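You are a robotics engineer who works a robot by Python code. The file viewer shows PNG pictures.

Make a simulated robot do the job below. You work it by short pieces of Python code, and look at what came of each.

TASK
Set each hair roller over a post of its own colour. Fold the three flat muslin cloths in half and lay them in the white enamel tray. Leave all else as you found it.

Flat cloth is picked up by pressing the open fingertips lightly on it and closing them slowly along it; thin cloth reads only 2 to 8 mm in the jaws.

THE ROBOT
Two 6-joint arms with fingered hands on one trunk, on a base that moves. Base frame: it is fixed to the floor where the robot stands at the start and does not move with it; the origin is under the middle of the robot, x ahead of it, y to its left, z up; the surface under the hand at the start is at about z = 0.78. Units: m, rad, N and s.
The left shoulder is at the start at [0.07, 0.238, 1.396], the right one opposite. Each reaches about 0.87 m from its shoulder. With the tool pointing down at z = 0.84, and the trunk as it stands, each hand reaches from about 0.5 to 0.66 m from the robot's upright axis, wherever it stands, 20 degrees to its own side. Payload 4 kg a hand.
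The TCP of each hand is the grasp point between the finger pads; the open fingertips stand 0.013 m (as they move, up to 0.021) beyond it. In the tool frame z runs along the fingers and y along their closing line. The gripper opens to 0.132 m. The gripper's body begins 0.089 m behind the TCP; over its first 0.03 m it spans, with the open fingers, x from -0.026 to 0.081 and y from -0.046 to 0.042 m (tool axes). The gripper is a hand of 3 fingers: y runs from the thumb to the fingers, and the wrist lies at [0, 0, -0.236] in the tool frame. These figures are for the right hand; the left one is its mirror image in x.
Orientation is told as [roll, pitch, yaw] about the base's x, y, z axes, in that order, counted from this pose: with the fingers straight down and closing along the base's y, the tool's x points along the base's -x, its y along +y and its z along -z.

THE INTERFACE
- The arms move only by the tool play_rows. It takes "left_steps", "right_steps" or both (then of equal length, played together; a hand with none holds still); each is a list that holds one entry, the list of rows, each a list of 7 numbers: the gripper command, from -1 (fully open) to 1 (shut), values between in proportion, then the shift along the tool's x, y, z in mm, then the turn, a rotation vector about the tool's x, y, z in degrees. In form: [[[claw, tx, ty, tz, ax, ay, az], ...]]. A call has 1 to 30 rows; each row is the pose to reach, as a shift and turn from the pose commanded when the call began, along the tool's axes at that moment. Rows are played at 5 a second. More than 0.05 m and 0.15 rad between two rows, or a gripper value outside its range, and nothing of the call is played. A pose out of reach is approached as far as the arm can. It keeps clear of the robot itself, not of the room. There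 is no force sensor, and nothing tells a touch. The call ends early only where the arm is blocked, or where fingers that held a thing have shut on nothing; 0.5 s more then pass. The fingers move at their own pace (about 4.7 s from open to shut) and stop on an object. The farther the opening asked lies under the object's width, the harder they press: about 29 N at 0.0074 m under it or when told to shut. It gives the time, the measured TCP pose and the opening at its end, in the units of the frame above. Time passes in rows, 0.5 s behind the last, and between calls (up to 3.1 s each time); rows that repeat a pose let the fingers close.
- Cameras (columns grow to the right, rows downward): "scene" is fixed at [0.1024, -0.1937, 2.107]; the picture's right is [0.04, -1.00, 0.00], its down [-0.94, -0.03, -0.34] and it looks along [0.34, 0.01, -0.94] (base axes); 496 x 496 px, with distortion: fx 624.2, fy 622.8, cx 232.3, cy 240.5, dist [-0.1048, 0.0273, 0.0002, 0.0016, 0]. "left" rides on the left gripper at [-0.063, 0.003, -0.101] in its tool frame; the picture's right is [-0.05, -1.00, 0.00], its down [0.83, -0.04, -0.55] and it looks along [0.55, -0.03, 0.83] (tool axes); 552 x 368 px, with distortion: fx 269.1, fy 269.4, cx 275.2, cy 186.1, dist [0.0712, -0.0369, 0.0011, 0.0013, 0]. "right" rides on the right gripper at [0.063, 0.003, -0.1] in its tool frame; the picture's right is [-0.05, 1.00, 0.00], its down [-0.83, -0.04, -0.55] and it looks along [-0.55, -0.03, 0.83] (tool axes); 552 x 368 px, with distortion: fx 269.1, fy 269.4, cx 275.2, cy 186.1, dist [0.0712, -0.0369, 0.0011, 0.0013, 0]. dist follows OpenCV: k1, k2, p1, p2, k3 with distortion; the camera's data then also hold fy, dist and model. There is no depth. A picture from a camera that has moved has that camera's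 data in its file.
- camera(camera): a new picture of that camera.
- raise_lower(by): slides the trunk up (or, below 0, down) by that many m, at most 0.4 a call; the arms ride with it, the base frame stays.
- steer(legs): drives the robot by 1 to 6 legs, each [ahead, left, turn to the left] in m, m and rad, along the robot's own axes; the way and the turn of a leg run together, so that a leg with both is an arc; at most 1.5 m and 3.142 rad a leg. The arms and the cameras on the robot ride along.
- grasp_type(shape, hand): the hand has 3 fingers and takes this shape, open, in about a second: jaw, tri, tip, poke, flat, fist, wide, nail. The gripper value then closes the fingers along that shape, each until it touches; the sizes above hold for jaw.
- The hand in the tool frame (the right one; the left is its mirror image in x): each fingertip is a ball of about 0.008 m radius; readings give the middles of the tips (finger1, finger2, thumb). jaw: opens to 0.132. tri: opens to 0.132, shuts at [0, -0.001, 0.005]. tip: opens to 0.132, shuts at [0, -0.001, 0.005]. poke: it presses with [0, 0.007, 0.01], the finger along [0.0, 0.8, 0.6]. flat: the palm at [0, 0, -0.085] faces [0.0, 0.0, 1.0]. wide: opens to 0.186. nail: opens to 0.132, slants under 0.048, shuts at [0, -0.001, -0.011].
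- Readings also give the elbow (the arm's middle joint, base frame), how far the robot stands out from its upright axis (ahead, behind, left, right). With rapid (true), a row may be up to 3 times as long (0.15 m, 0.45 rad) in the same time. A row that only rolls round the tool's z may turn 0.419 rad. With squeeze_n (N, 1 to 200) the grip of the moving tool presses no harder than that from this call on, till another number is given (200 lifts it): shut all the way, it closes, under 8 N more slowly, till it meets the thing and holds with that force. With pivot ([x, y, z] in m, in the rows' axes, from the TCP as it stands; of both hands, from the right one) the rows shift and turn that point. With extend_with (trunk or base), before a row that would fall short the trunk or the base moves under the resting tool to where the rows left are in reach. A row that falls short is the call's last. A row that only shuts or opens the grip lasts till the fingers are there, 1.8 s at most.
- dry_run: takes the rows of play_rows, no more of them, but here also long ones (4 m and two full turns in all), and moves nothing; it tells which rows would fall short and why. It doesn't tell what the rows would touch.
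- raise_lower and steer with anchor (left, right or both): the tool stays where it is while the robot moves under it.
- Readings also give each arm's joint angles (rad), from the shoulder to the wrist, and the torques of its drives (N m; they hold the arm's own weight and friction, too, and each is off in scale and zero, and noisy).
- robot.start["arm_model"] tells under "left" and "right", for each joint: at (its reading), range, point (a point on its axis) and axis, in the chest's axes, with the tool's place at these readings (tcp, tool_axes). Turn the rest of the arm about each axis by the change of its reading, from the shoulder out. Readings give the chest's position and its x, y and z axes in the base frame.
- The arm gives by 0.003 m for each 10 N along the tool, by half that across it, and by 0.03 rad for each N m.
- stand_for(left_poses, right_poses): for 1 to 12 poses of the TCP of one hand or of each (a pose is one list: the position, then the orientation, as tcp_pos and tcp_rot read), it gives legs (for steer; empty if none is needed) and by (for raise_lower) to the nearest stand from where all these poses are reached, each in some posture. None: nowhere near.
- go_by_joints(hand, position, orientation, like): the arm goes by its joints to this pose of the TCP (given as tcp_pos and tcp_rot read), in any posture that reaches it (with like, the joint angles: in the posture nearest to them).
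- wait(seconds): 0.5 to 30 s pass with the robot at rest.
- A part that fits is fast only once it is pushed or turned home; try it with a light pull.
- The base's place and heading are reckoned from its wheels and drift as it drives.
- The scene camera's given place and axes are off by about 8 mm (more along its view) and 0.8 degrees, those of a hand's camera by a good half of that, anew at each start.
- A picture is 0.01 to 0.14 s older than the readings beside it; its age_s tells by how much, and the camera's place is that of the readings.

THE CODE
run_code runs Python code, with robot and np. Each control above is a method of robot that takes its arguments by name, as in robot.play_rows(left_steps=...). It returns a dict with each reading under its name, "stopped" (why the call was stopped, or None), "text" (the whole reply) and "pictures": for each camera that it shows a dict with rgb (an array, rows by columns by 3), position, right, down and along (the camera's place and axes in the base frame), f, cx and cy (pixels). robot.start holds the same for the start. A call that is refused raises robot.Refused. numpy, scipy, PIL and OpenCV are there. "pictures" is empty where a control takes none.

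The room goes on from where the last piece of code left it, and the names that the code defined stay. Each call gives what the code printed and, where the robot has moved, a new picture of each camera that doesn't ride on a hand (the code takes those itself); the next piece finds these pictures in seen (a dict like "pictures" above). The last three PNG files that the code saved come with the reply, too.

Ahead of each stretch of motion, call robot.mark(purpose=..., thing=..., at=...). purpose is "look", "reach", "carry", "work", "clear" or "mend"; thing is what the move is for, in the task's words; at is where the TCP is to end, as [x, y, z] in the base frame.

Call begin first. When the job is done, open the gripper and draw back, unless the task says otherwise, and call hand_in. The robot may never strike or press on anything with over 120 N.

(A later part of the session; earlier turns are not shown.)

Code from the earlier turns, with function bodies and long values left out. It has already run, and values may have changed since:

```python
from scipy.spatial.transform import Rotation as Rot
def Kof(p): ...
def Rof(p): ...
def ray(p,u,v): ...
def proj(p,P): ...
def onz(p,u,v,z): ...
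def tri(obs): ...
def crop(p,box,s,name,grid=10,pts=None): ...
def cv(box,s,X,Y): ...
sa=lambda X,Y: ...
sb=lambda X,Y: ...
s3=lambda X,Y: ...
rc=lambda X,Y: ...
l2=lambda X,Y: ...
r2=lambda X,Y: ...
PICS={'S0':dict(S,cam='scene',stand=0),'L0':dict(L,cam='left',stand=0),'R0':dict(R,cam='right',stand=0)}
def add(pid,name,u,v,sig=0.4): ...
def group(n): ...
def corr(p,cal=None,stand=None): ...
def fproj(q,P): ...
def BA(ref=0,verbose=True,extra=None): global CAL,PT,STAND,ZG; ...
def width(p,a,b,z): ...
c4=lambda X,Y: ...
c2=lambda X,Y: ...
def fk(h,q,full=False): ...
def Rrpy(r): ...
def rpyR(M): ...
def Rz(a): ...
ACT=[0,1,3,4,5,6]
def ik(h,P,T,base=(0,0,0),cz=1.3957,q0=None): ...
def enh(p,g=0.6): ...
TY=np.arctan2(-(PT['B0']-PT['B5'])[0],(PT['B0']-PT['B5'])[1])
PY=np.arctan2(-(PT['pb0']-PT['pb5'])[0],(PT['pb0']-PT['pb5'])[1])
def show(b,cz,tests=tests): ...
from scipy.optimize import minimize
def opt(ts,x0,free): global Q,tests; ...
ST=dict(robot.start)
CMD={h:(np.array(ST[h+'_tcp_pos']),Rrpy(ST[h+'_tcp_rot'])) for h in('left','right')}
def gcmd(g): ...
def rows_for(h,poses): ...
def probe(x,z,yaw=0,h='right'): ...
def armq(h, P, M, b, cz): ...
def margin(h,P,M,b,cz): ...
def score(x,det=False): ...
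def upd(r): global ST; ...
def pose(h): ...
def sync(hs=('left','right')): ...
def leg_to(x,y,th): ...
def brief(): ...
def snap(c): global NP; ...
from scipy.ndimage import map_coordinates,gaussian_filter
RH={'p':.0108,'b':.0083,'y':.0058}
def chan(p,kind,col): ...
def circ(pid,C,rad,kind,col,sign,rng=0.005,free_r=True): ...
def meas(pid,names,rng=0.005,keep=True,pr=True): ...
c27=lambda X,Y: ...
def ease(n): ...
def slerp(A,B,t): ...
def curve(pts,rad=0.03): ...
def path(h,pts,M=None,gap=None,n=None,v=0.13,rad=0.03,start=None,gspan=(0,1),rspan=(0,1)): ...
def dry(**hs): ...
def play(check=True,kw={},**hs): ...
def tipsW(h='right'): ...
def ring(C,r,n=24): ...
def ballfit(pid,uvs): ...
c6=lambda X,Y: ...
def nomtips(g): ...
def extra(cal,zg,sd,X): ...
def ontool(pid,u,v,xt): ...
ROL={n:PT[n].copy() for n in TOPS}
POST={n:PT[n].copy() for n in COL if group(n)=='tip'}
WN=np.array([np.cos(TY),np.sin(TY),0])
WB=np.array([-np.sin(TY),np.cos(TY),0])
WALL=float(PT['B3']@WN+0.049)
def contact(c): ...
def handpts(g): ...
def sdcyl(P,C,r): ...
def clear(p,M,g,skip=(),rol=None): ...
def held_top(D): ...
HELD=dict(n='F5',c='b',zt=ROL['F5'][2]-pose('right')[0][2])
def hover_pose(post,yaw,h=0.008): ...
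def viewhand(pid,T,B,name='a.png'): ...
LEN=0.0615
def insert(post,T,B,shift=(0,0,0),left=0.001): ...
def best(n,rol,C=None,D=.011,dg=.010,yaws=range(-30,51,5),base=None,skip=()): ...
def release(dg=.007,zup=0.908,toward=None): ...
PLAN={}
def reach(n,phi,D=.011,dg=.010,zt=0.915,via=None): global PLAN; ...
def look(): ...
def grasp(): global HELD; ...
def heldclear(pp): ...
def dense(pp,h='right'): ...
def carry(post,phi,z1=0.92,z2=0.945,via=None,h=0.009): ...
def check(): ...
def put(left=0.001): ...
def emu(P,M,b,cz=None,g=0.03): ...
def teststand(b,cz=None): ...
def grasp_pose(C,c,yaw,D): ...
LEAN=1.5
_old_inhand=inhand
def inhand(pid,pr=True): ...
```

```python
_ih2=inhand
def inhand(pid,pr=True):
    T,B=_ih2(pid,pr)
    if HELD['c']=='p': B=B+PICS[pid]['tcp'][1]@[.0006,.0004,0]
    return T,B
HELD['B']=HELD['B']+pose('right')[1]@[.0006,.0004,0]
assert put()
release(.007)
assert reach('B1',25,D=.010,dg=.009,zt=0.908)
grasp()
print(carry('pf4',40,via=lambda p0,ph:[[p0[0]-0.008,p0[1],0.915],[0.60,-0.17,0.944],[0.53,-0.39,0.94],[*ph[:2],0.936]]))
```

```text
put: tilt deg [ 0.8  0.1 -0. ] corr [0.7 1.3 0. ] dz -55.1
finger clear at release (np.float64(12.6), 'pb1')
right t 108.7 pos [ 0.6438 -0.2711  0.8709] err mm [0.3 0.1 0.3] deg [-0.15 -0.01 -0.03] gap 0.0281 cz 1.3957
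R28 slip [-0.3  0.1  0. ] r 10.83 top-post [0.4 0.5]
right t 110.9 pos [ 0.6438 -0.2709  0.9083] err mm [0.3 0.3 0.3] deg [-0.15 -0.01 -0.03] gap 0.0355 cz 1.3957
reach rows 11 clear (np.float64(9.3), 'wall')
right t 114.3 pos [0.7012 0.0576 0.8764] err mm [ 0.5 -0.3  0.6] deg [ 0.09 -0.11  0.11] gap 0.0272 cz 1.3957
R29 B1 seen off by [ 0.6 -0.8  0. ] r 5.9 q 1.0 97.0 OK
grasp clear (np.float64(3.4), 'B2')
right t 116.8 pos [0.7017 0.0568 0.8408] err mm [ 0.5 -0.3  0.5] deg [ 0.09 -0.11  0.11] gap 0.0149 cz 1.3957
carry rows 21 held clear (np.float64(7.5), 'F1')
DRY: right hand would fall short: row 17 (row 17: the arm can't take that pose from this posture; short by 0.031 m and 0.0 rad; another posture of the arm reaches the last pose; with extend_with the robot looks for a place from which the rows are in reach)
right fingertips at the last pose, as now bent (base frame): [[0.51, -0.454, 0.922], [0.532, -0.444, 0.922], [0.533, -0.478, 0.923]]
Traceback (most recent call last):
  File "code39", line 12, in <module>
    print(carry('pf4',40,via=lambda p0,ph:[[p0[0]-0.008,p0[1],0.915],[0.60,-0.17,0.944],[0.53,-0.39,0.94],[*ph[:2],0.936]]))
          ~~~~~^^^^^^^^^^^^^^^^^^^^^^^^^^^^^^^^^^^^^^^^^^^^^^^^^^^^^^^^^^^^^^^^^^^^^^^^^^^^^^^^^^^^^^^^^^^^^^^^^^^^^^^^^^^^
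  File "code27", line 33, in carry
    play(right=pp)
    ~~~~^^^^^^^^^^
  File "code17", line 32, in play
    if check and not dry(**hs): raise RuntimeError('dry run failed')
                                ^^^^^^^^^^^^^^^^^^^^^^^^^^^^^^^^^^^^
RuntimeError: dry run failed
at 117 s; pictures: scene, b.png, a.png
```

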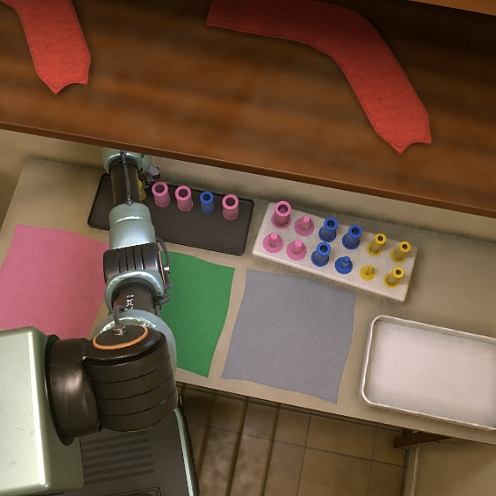

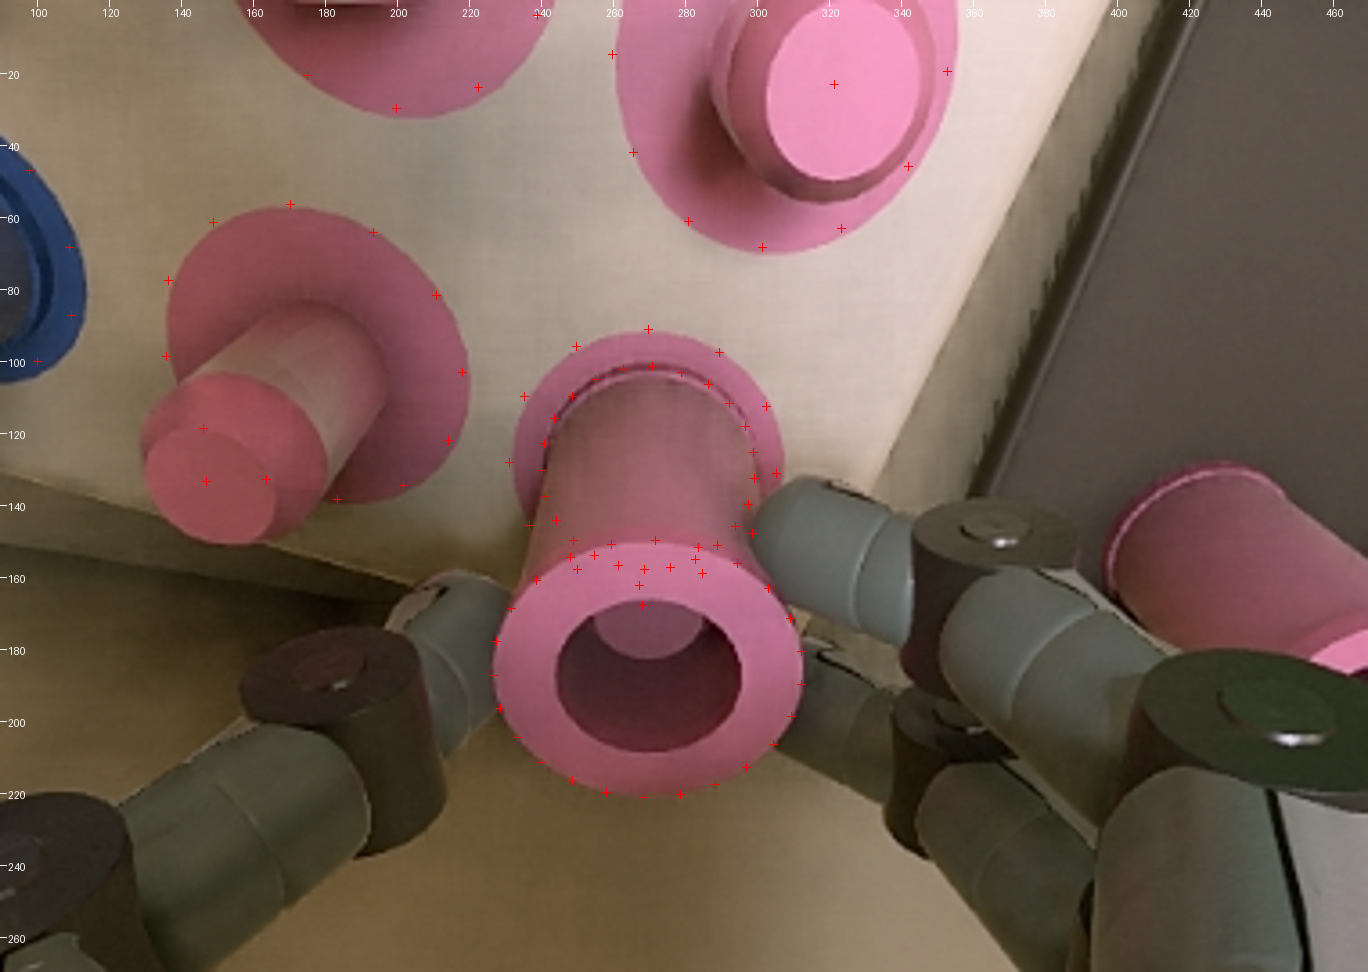

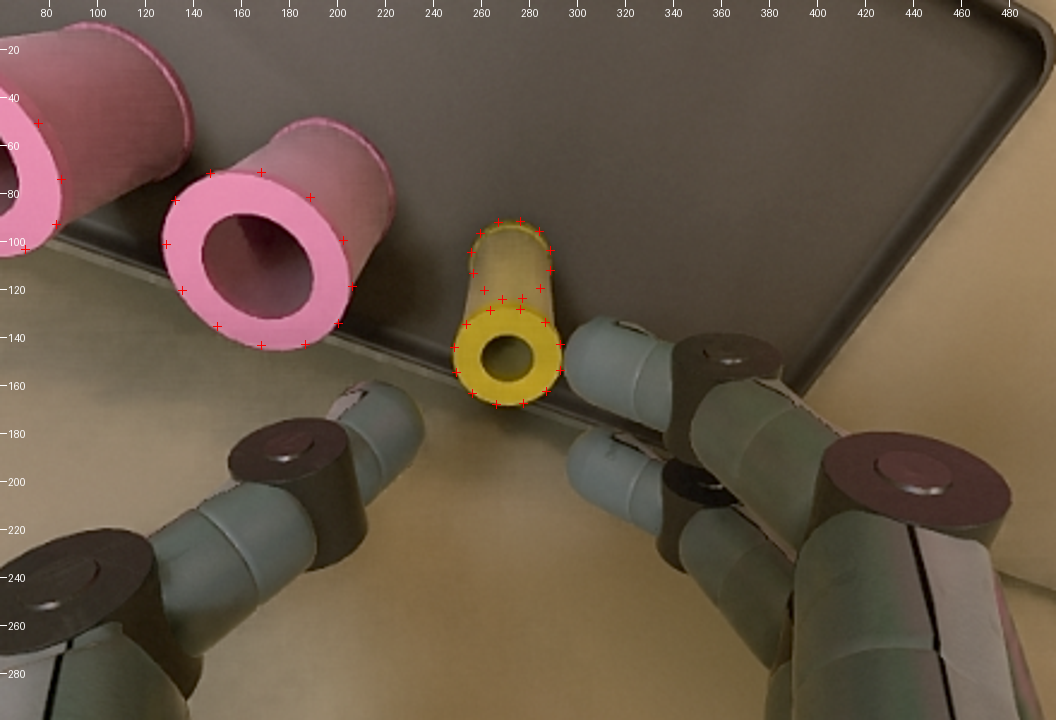

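```python
def qs(pp,h='right'):
    b=ST['robot x, y, heading'];q=ST[h+'_joint angles'];o=[]
    cp=ST['chest position'];b=(cp[0]-.0073*np.cos(b[2]),cp[1]-.0073*np.sin(b[2]),b[2])
    for p,M,g in pp:
        q,e,mg=ik(h,p,M,b,cp[2],q0=q);o.append(np.r_[q[ACT],e])
    return np.array(o)
via=lambda p0,ph:[[p0[0]-0.008,p0[1],0.915],[0.625,-0.20,0.947],[0.562,-0.42,0.946],[*ph[:2],0.933]]
Mp=Rrpy([0,0,PY+np.radians(40)]);ph=POST['pf4']-Mp[:,1]*.002+[0,0,.008+LEN-HELD['zt']]
pp=path('right',via(CMD['right'][0],ph)+[ph],Mp,0.0,v=0.15,rad=[0.035,.06,.06,.025],rspan=(0.2,0.9))
print(qs(pp)[-9:].round(2),heldclear(dense(pp)),dry(right=pp))
```

```text
[[ 0.01  0.95  1.5   0.95 -1.53 -1.76  0.  ]
 [-0.07  1.06  1.45  1.07 -1.43 -1.83  0.  ]
 [-0.15  1.15  1.38  1.18 -1.35 -1.91  0.  ]
 [-0.21  1.21  1.31  1.27 -1.28 -1.99  0.  ]
 [-0.27  1.26  1.25  1.36 -1.22 -2.07  0.  ]
 [-0.34  1.3   1.21  1.44 -1.16 -2.13  0.  ]
 [-0.4   1.33  1.18  1.5  -1.11 -2.17  0.  ]
 [-0.41  1.32  1.16  1.51 -1.1  -2.2   0.  ]
 [-0.39  1.3   1.15  1.49 -1.11 -2.2   0.  ]] (np.float64(8.0), 'pf4') True
at 117 s; pictures: scene
```

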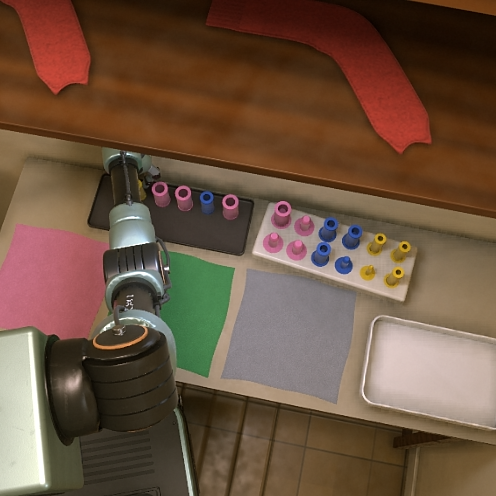

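```python
print(carry('pf4',40,via=via,h=0.008))
```

```text
carry rows 21 held clear (np.float64(8.0), 'pf4')
right t 122.2 pos [ 0.5267 -0.4638  0.9257] err mm [ 0.3 -0.3  0.6] deg [-0.21 -0.09 -0.1 ] gap 0.0149 cz 1.3957
disc offsets mm [[0.0, 0.8]]
R30 in hand: top [ 0.1  2.7 -5. ] r 5.75 q 1.0 bottom [ 1.   0.9 56.5] score 9.7
top-post [-0.  -0.6 70.1] bottom-post [-0.  -2.8  8.6]
False
at 122 s; pictures: scene, b.png
```

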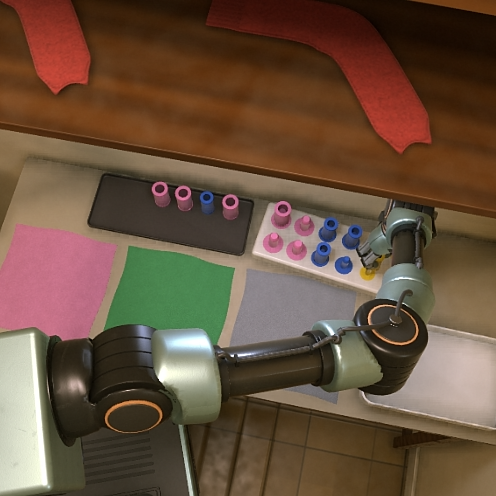

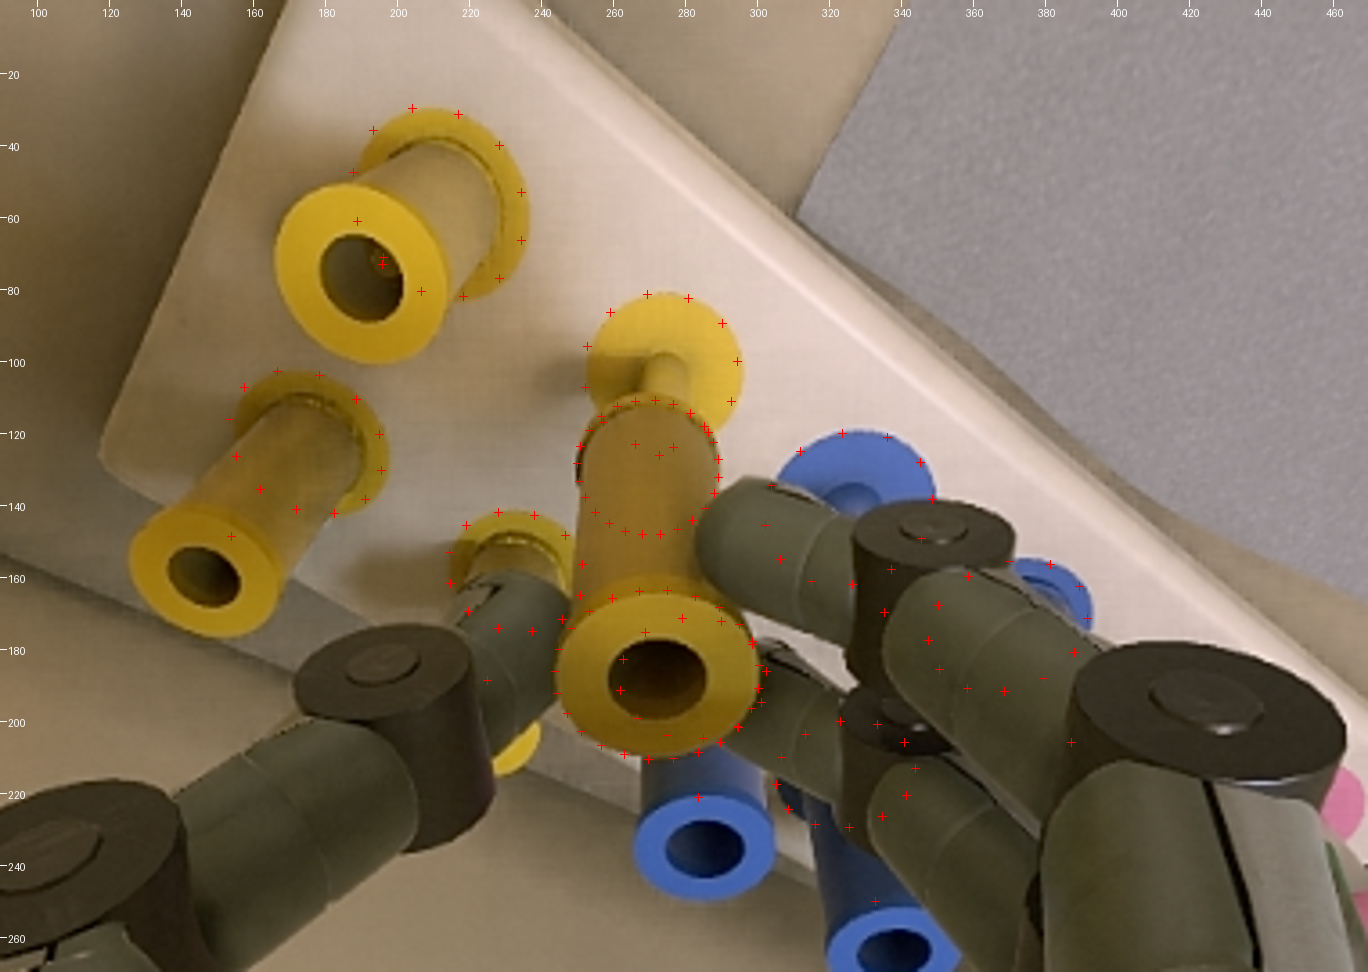

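```python
assert put()
release(.008)
LEAN=2.0
print(best('B2',ROL,D=.009,dg=.008,yaws=[25,28,30,32]))
reach('B2',29,D=.009,dg=.008,via=[[0.60,-0.25,0.917],[0.675,-0.04,0.905]])
```

```text
put: tilt deg [ 1.6  0.  -0. ] corr [0.  2.7 0. ] dz -53.7
finger clear at release (np.float64(16.0), 'pf3')
right t 124.0 pos [ 0.5267 -0.462   0.8718] err mm [0.3 0.4 0.5] deg [-0.2  -0.   -0.09] gap 0.0135 cz 1.3957
R31 slip [ 0.3 -0.7 -0. ] r 5.79 top-post [-0.   0.3]
right t 126.3 pos [ 0.5273 -0.4626  0.909 ] err mm [ 0.9 -0.2  1. ] deg [ 0.11  0.   -0.09] gap 0.0248 cz 1.3957
[(25, np.float64(0.6), 'B3'), (28, np.float64(2.1), 'B3'), (30, np.float64(3.1), 'B3'), (32, np.float64(4.1), 'B3')]
reach rows 16 clear (np.float64(7.7), 'wall')
right t 130.0 pos [0.6917 0.0058 0.8771] err mm [-0.6  0.7  1.3] deg [-0.17 -0.21 -0.13] gap 0.0382 cz 1.3957
R32 B2 seen off by [ 0.5 -0.8  0. ] r 10.8 q 1.0 96.0 OK
at 130 s; pictures: scene, b.png, a.png
```

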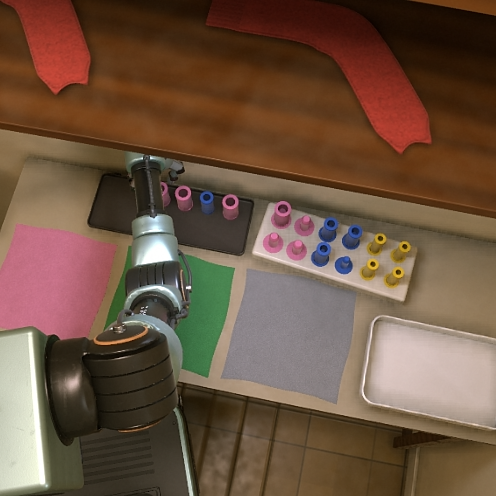

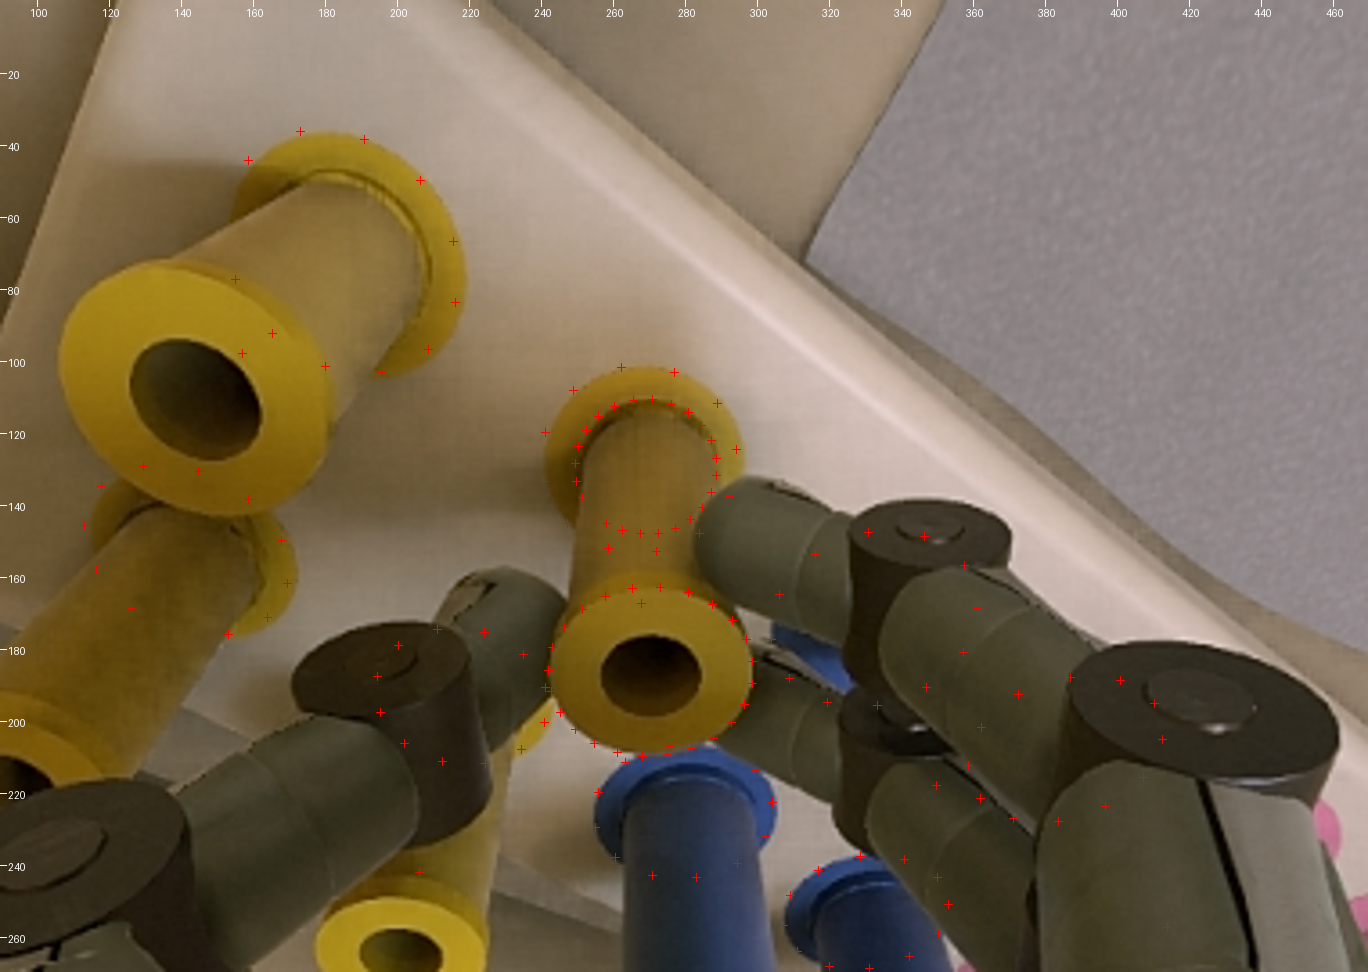

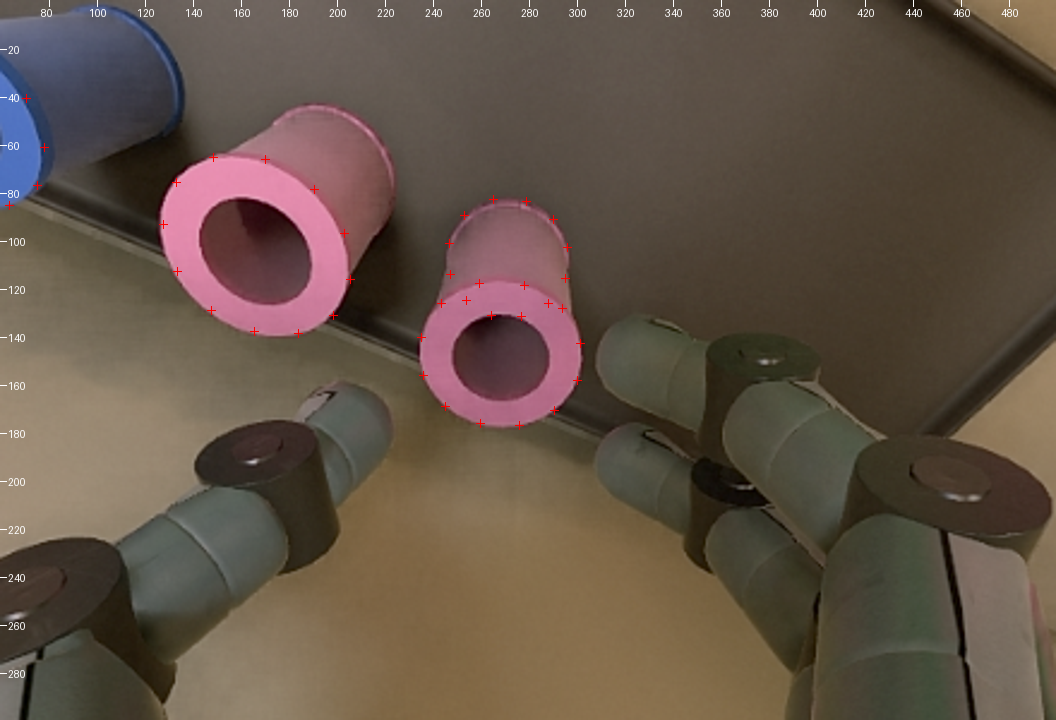

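```python
PLAN['D']=.010
grasp()
print(carry('pb1',56,via=lambda p0,ph:[[p0[0]-0.008,p0[1],0.917],[0.645,-0.19,0.947],[*ph[:2],0.947]]))
```

```text
grasp clear (np.float64(2.0), 'B3')
right t 133.1 pos [0.6938 0.0039 0.8415] err mm [ 1.  -0.3  1.2] deg [-0.17 -0.21 -0.13] gap 0.0283 cz 1.3957
carry rows 14 held clear (np.float64(7.7), 'B3')
right t 136.5 pos [ 0.6291 -0.3245  0.9272] err mm [ 0.2 -1.3  0.3] deg [-0.16  0.02  0.06] gap 0.0283 cz 1.3957
disc offsets mm [[0.3, 0.1], [0.5, 0.5], [0.3, 0.2]]
R33 in hand: top [ 0.6  0.9 -4.3] r 10.63 q 1.0 bottom [ 1.4 -0.2 57.2] score 4.5
top-post [-0.1 -2.3 70.8] bottom-post [-0.8 -4.   9.3]
True
at 137 s; pictures: scene, b.png
```

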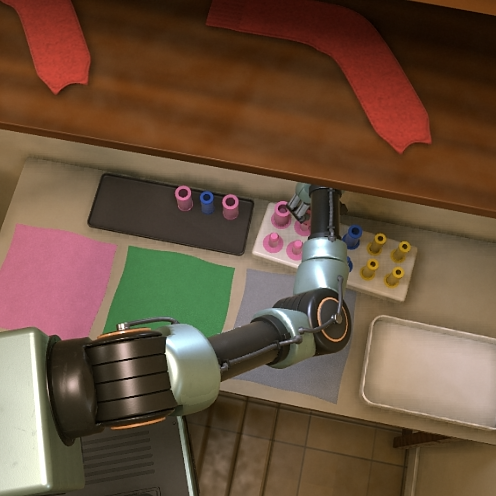

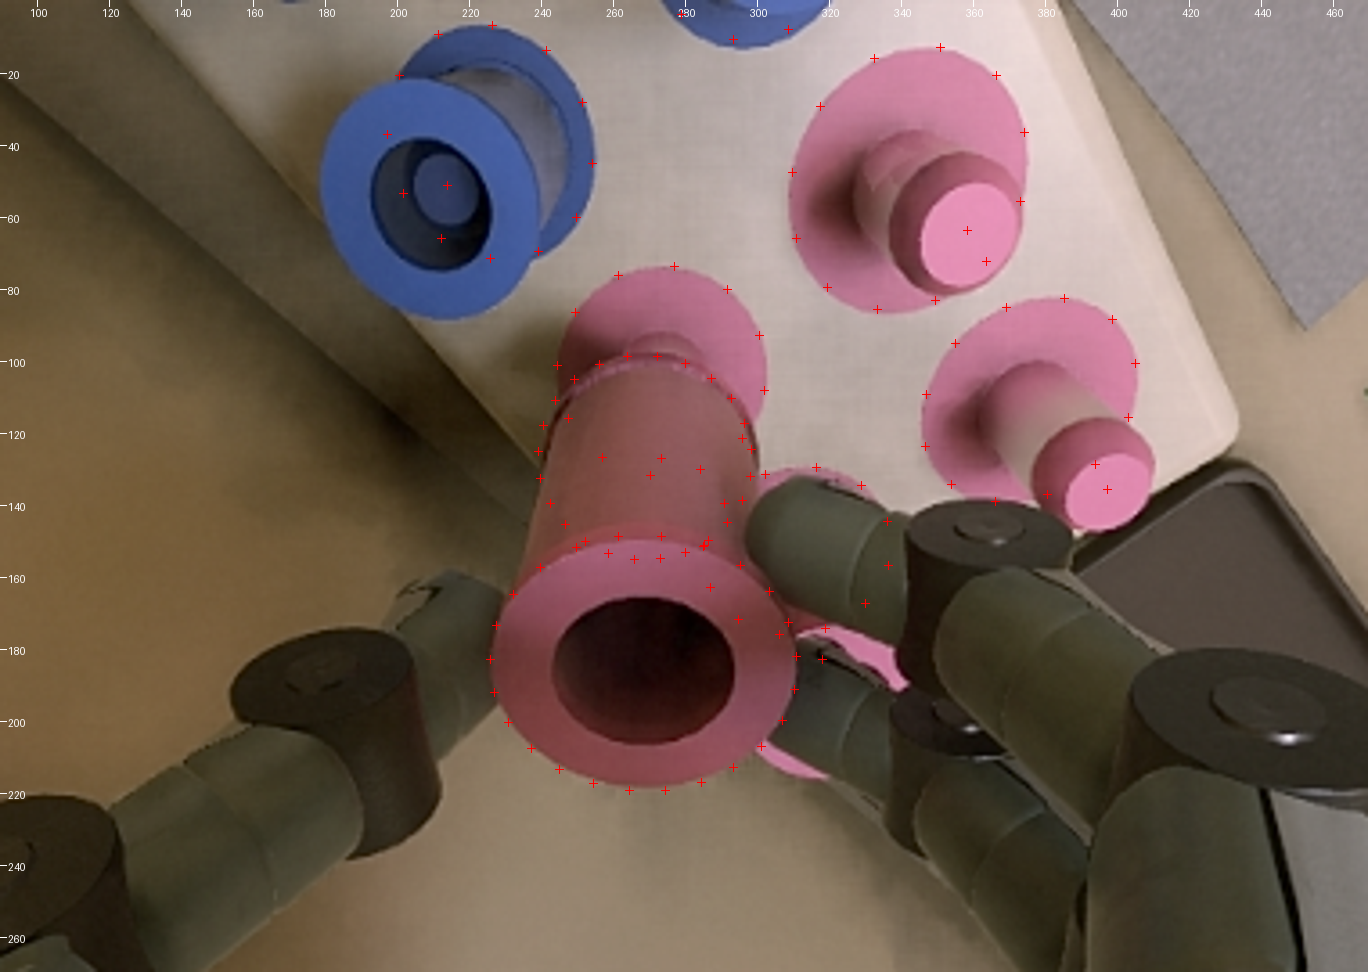

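```python
RC={'p':.01081,'b':.00835,'y':.00585}
def recheck():
    dz=-(RC[HELD['c']]/HELD['r']-1)*0.096
    if abs(dz)>0.0008:
        print('height fix mm',round(dz*1000,1));HELD['zt']+=dz;return check()
    return True
assert recheck()
assert put()
release(.005)
reach('B3',27,D=.011,dg=.008,zt=0.910)
```

```text
height fix mm -1.6
disc offsets mm [[0.2, 0.1], [0.4, 0.5], [0.3, 0.2]]
R34 in hand: top [-0.5  0.8 -2.6] r 10.81 q 1.0 bottom [ 0.9 -0.4 58.9] score 4.5
top-post [ 0.8 -1.7 69.2] bottom-post [-0.3 -3.8  7.7]
put: tilt deg [ 1.6 -0.8  0. ] corr [0.2 3.7 0. ] dz -52.9
finger clear at release (np.float64(5.1), 'B0')
right t 138.8 pos [ 0.6293 -0.3216  0.8748] err mm [ 1.  -0.5  0.8] deg [ 0.15 -0.22  0.07] gap 0.0283 cz 1.3957
R35 slip [-0.2  0.   0. ] r 10.9 top-post [1.1 1.3]
right t 140.8 pos [ 0.6291 -0.321   0.9088] err mm [0.8 0.1 0.8] deg [ 0.06 -0.3   0.06] gap 0.0344 cz 1.3957
reach rows 9 clear (np.float64(7.2), 'wall')
right t 143.7 pos [ 0.6847 -0.0487  0.8765] err mm [ 0.4 -0.4  0.8] deg [0.19 0.13 0.11] gap 0.0371 cz 1.3957
R36 B3 seen off by [ 0.3 -0.7  0. ] r 10.8 q 1.0 87.0 OK
at 144 s; pictures: scene, b.png, a.png
```

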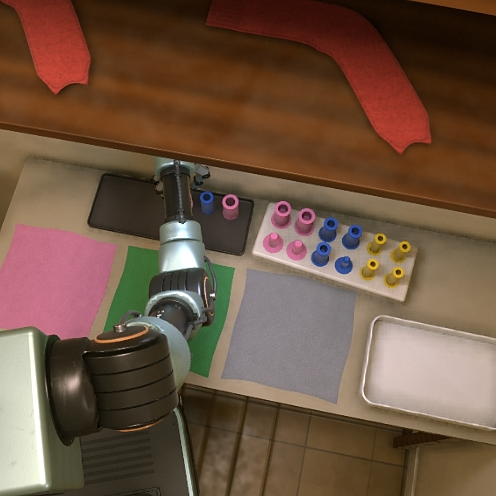

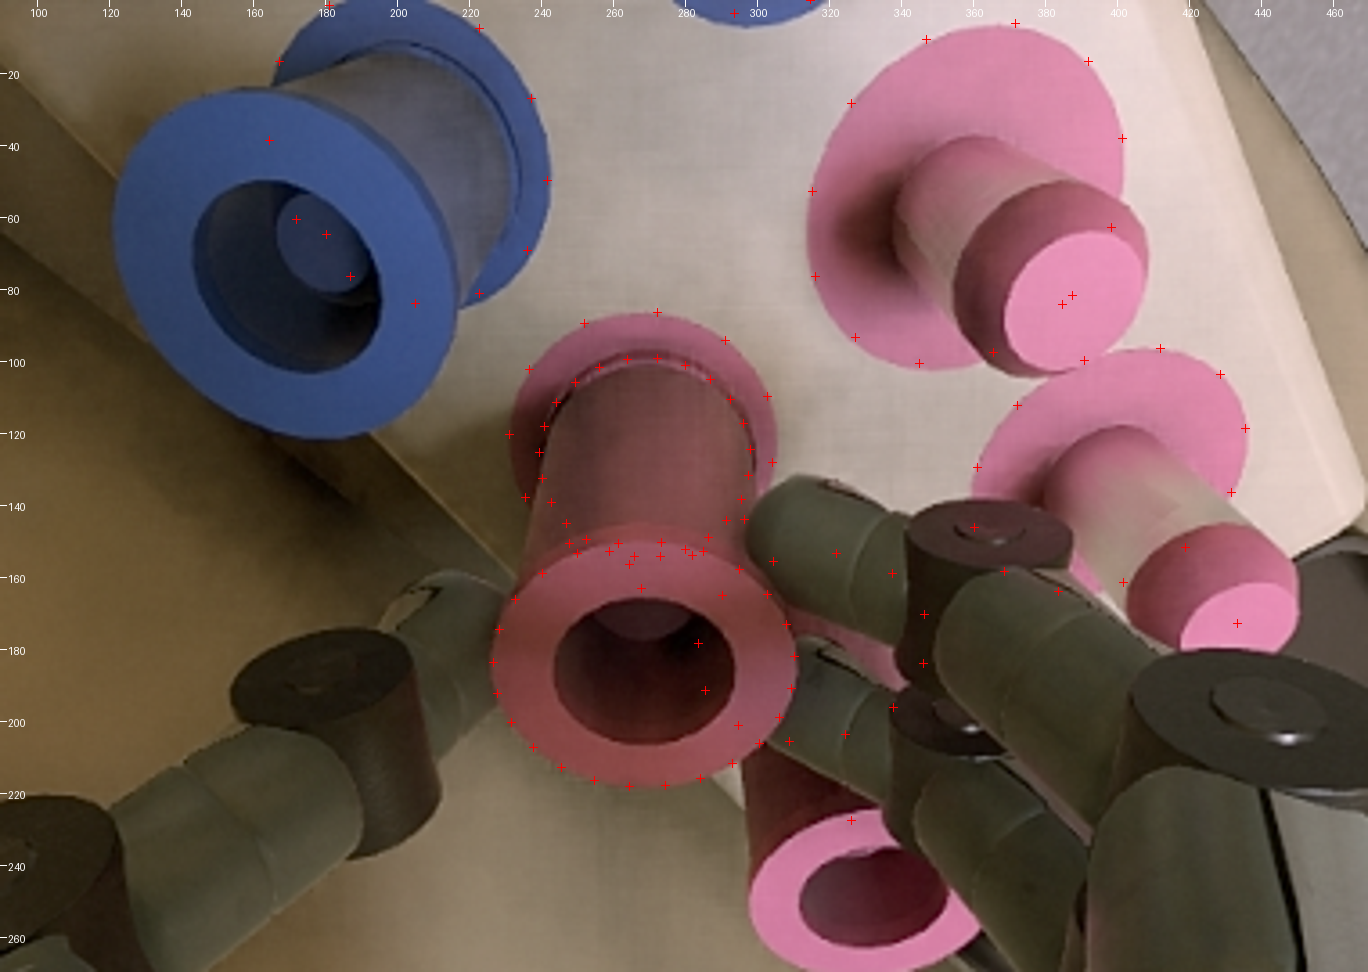

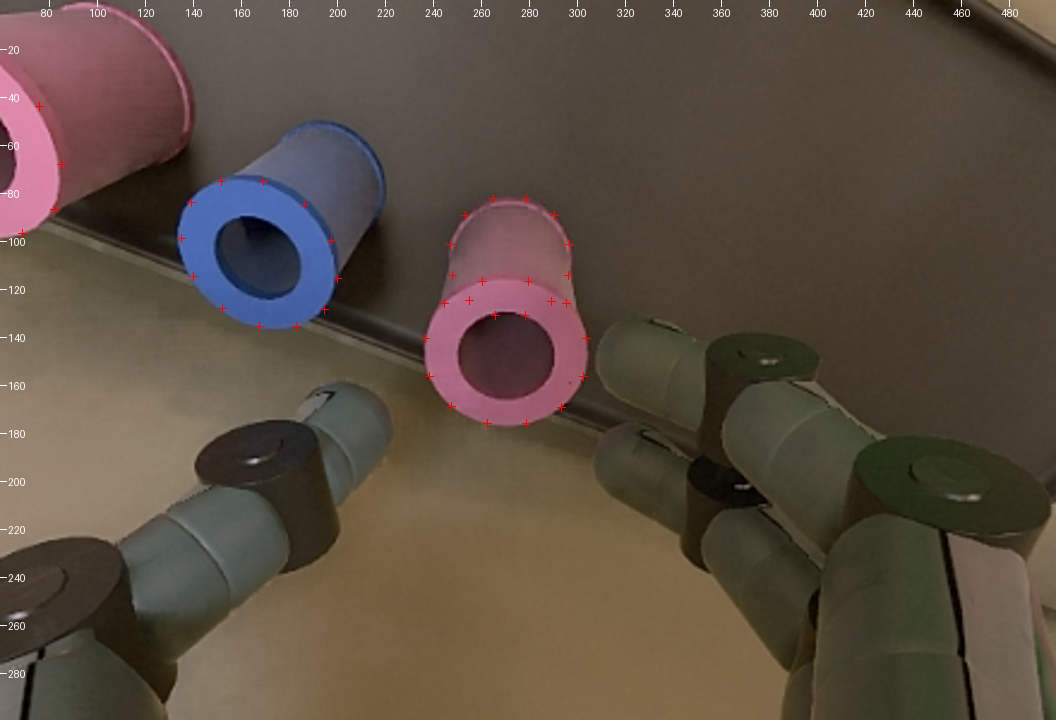

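```python
CMD['right']=(CMD['right'][0]+[.0005,-.0002,.0007],CMD['right'][1])
grasp()
print(carry('pf0',35,via=lambda p0,ph:[[p0[0]-0.01,p0[1],0.917],[0.625,-0.17,0.937],[*ph[:2],0.938]]),recheck())
```

```text
grasp clear (np.float64(3.6), 'B4')
right t 146.0 pos [ 0.6848 -0.0495  0.839 ] err mm [ 0.3 -0.5 -0.2] deg [0.19 0.13 0.23] gap 0.0284 cz 1.3957
carry rows 11 held clear (np.float64(9.0), 'pf0')
right t 149.0 pos [ 0.5853 -0.2557  0.9243] err mm [-0.  -0.4 -0.2] deg [-0.22  0.11 -0.14] gap 0.0281 cz 1.3957
disc offsets mm [[0.5, 0.7], [0.9, 0.7]]
R37 in hand: top [-0.1  0.6 -6.7] r 10.64 q 0.98 bottom [ 0.6 -0.1 54.8] score 3.9
top-post [-0.3 -1.9 70.3] bottom-post [-1.5 -2.8  8.8]
height fix mm -1.5
disc offsets mm [[0.6, 0.6], [0.9, 0.7]]
R38 in hand: top [-1.1  0.5 -5.2] r 10.83 q 0.94 bottom [ 0.2 -0.1 56.3] score 4.2
top-post [ 0.7 -1.6 68.8] bottom-post [-1.2 -2.7  7.3]
True True
at 149 s; pictures: scene, b.png
```

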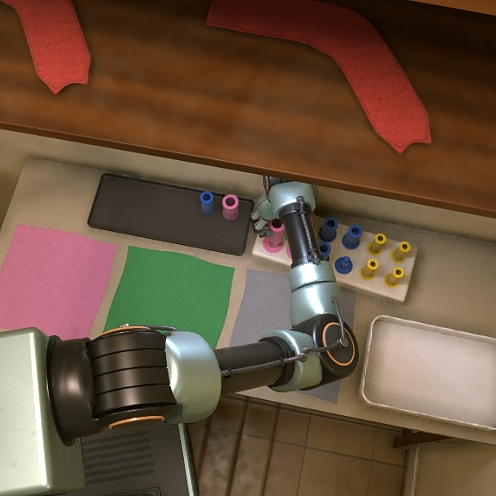

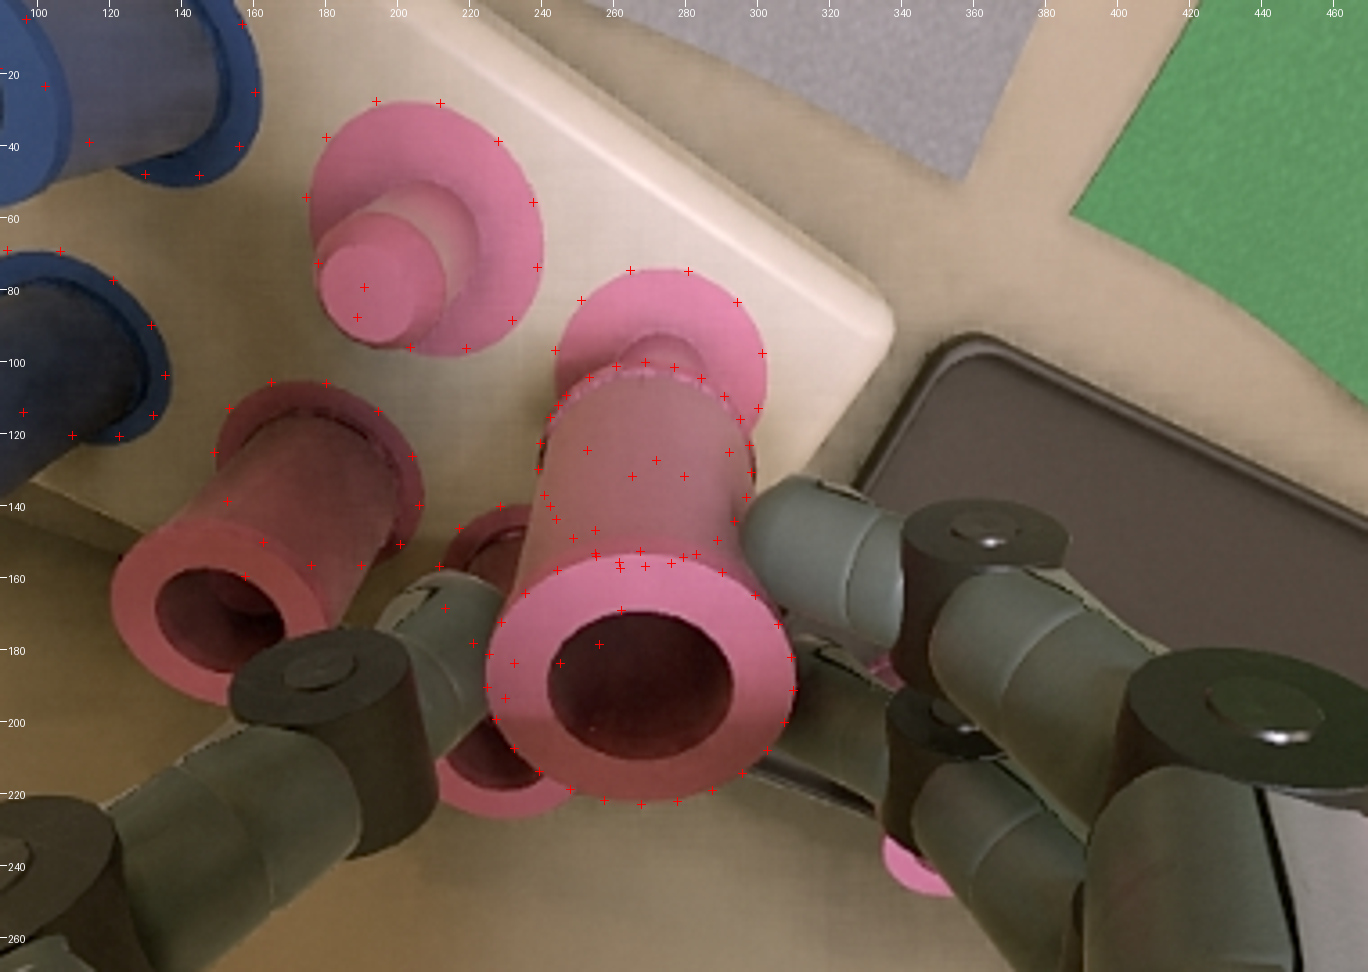

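```python
HELD['zt']+=0.001
assert check()
assert put()
release(.007)
assert reach('B4',27,D=.011,dg=.008,zt=0.910)
grasp()
print(carry('pf3',54,via=lambda p0,ph:[[p0[0]-0.008,p0[1]+0.002,0.93],[0.64,-0.20,0.947],[0.575,-0.37,0.947],[*ph[:2],0.942]]))
```

```text
disc offsets mm [[0.4, 0.6], [0.9, 0.6]]
R39 in hand: top [-0.4  0.6 -6.2] r 10.71 q 0.96 bottom [ 0.5 -0.2 55.3] score 3.9
top-post [ 0.1 -1.7 69.8] bottom-post [-1.4 -2.8  8.3]
put: tilt deg [ 0.8 -1.1  0. ] corr [1.3 2.7 0. ] dz -53.5
finger clear at release (np.float64(18.7), 'pf1')
right t 150.8 pos [ 0.5858 -0.2528  0.8711] err mm [0.3 0.6 0.2] deg [-0.13  0.04 -0.14] gap 0.0281 cz 1.3957
R40 slip [-0.  0.  0.] r 10.79 top-post [0.5 1.1]
right t 152.8 pos [ 0.5854 -0.2522  0.9084] err mm [-0.1  1.2  0.4] deg [-0.24  0.01 -0.14] gap 0.0355 cz 1.3957
reach rows 6 clear (np.float64(7.0), 'wall')
right t 154.5 pos [ 0.6762 -0.1012  0.8766] err mm [-0.1  0.6  0.9] deg [0.1  0.04 0.22] gap 0.0319 cz 1.3957
R41 B4 seen off by [-0.  -0.7  0. ] r 8.3 q 1.0 52.0 OK
grasp clear (np.float64(1.9), 'B5')
right t 156.8 pos [ 0.6763 -0.1019  0.8392] err mm [ 0.   0.6 -0.1] deg [0.21 0.07 0.11] gap 0.0223 cz 1.3957
carry rows 15 held clear (np.float64(9.0), 'pf3')
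right t 160.3 pos [ 0.5419 -0.4099  0.924 ] err mm [ 0.5  0.8 -0.5] deg [ 0.25  0.05 -0.12] gap 0.0221 cz 1.3957
disc offsets mm [[0.3, 0.5]]
R42 in hand: top [ 0.2  1.5 -6.5] r 8.22 q 1.0 bottom [ 1.9  0.3 54.9] score 7.9
top-post [ 0.2 -0.1 70. ] bottom-post [-0.4 -1.7  8.5]
False
at 160 s; pictures: scene, a.png, b.png
```

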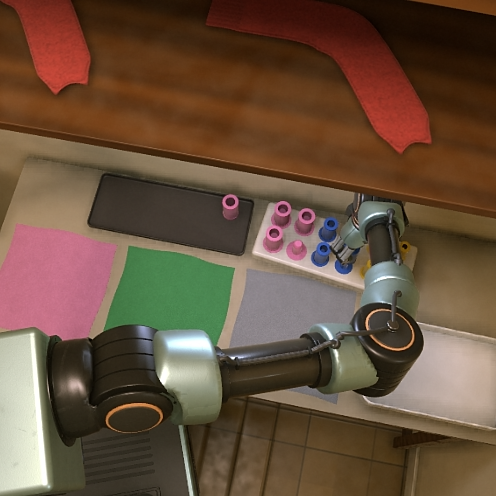

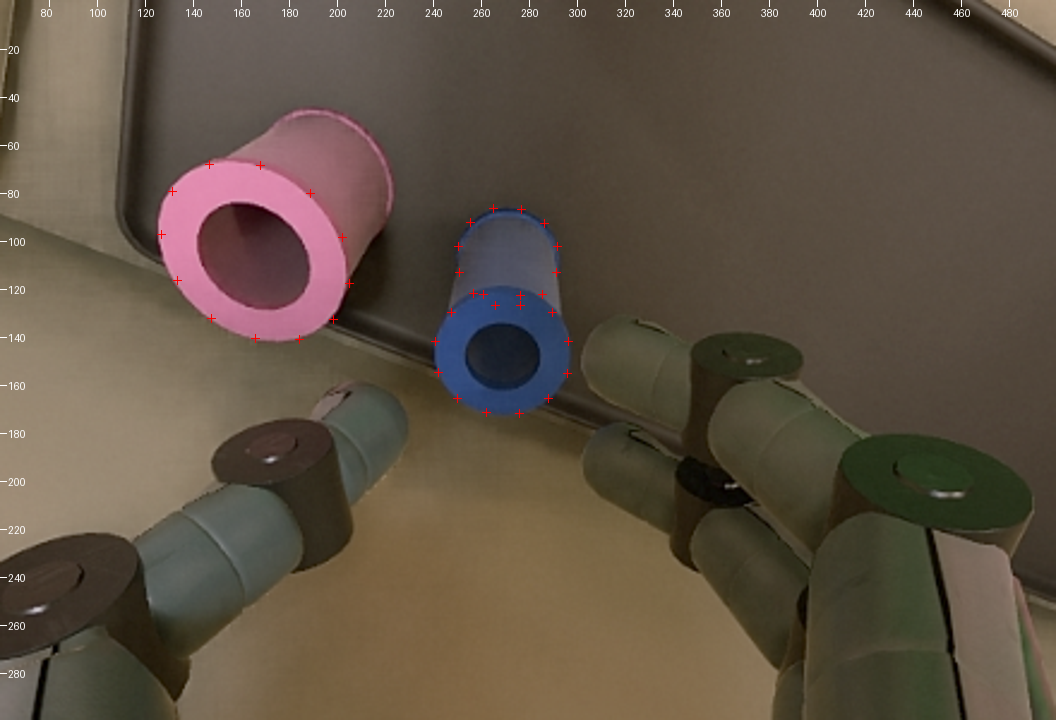

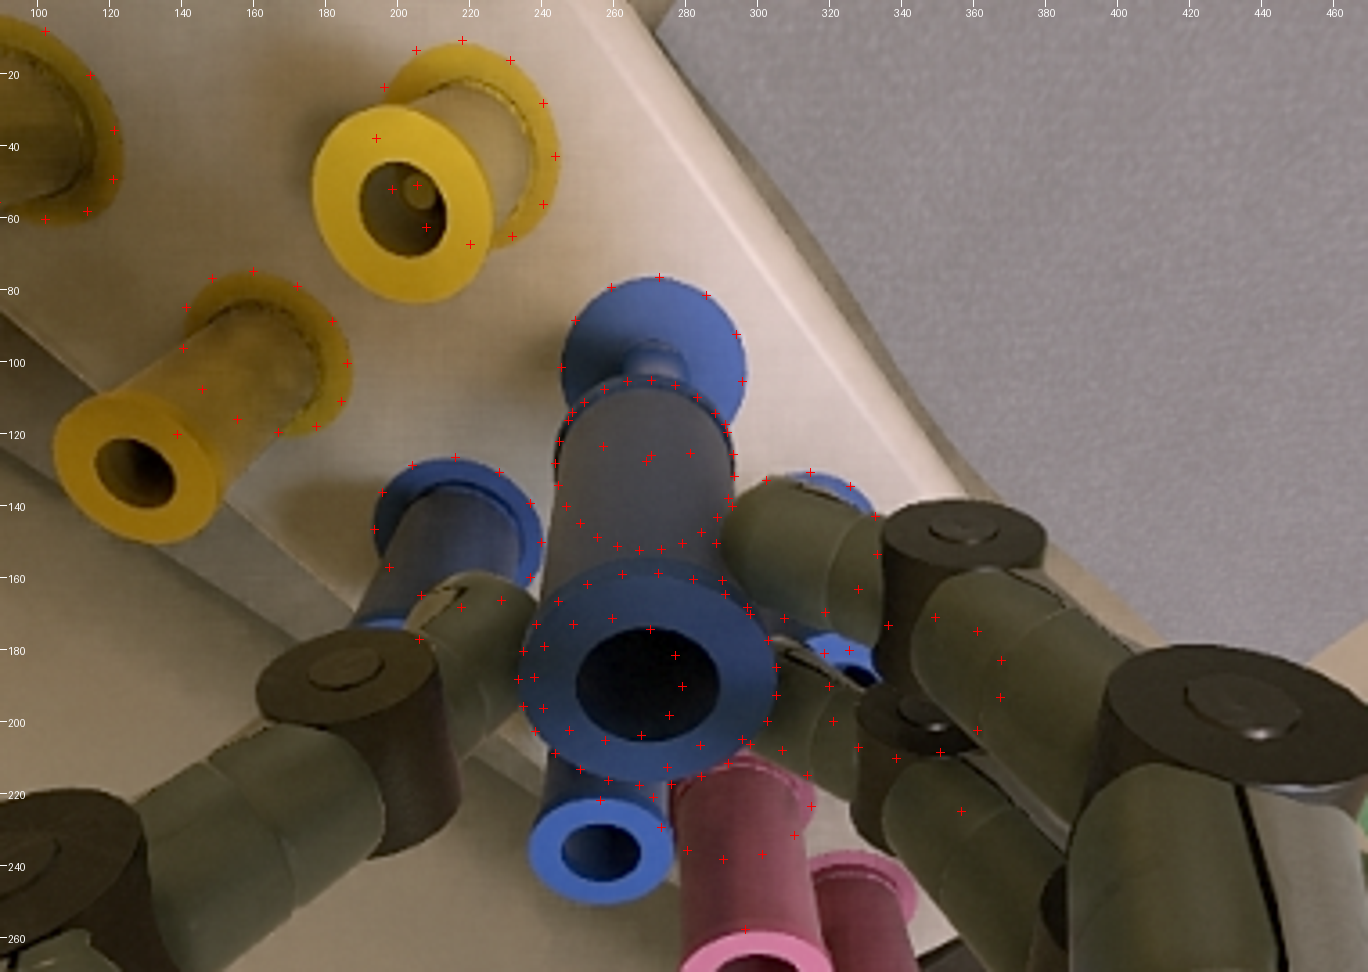

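```python
assert put()
release(.006)
LEAN=0.5
assert reach('B5',18,D=.011,dg=.010,zt=0.912)
grasp()
print(carry('pf1',57,via=lambda p0,ph:[[p0[0]-0.015,p0[1]+0.002,0.935],[0.61,-0.24,0.948],[*ph[:2],0.946]]))
```

```text
put: tilt deg [ 1.2 -0.5  0. ] corr [0.3 1.6 0. ] dz -53.6
finger clear at release (np.float64(7.8), 'F1')
right t 162.0 pos [ 0.5412 -0.4096  0.8704] err mm [-0.1  0.7 -0.5] deg [-0.04  0.01  0.  ] gap 0.0214 cz 1.3957
R43 slip [ 0.2 -0.6 -0. ] r 8.35 top-post [-0.3 -0.5]
right t 164.2 pos [ 0.5418 -0.4097  0.9075] err mm [ 0.5  0.6 -0.5] deg [-0.13 -0.05 -0.11] gap 0.0284 cz 1.3957
reach rows 10 clear (np.float64(9.1), 'wall')
right t 166.7 pos [ 0.6683 -0.1541  0.8757] err mm [ 0.4  0.7 -0.1] deg [ 0.01  0.19 -0.11] gap 0.0392 cz 1.3957
R44 B5 seen off by [-0.1 -1.   0. ] r 10.8 q 1.0 75.0 OK
grasp clear (np.float64(9.1), 'wall')
right t 169.0 pos [ 0.6677 -0.1551  0.8391] err mm [-0.1  0.6 -0.2] deg [ 0.11  0.32 -0.11] gap 0.0272 cz 1.3957
carry rows 10 held clear (np.float64(9.0), 'pf1')
right t 171.4 pos [ 0.5715 -0.3064  0.9244] err mm [ 0.6  0.6 -0.1] deg [-0.02  0.21 -0.14] gap 0.0274 cz 1.3957
disc offsets mm [[0.4, 0.5]]
R45 in hand: top [ 0.5  1.6 -6.7] r 10.83 q 1.0 bottom [-0.9  2.4 54.8] score 5.8
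top-post [-0.2 -0.2 70.4] bottom-post [-0.7  1.2  9. ]
False
at 171 s; pictures: scene, a.png, b.png
```

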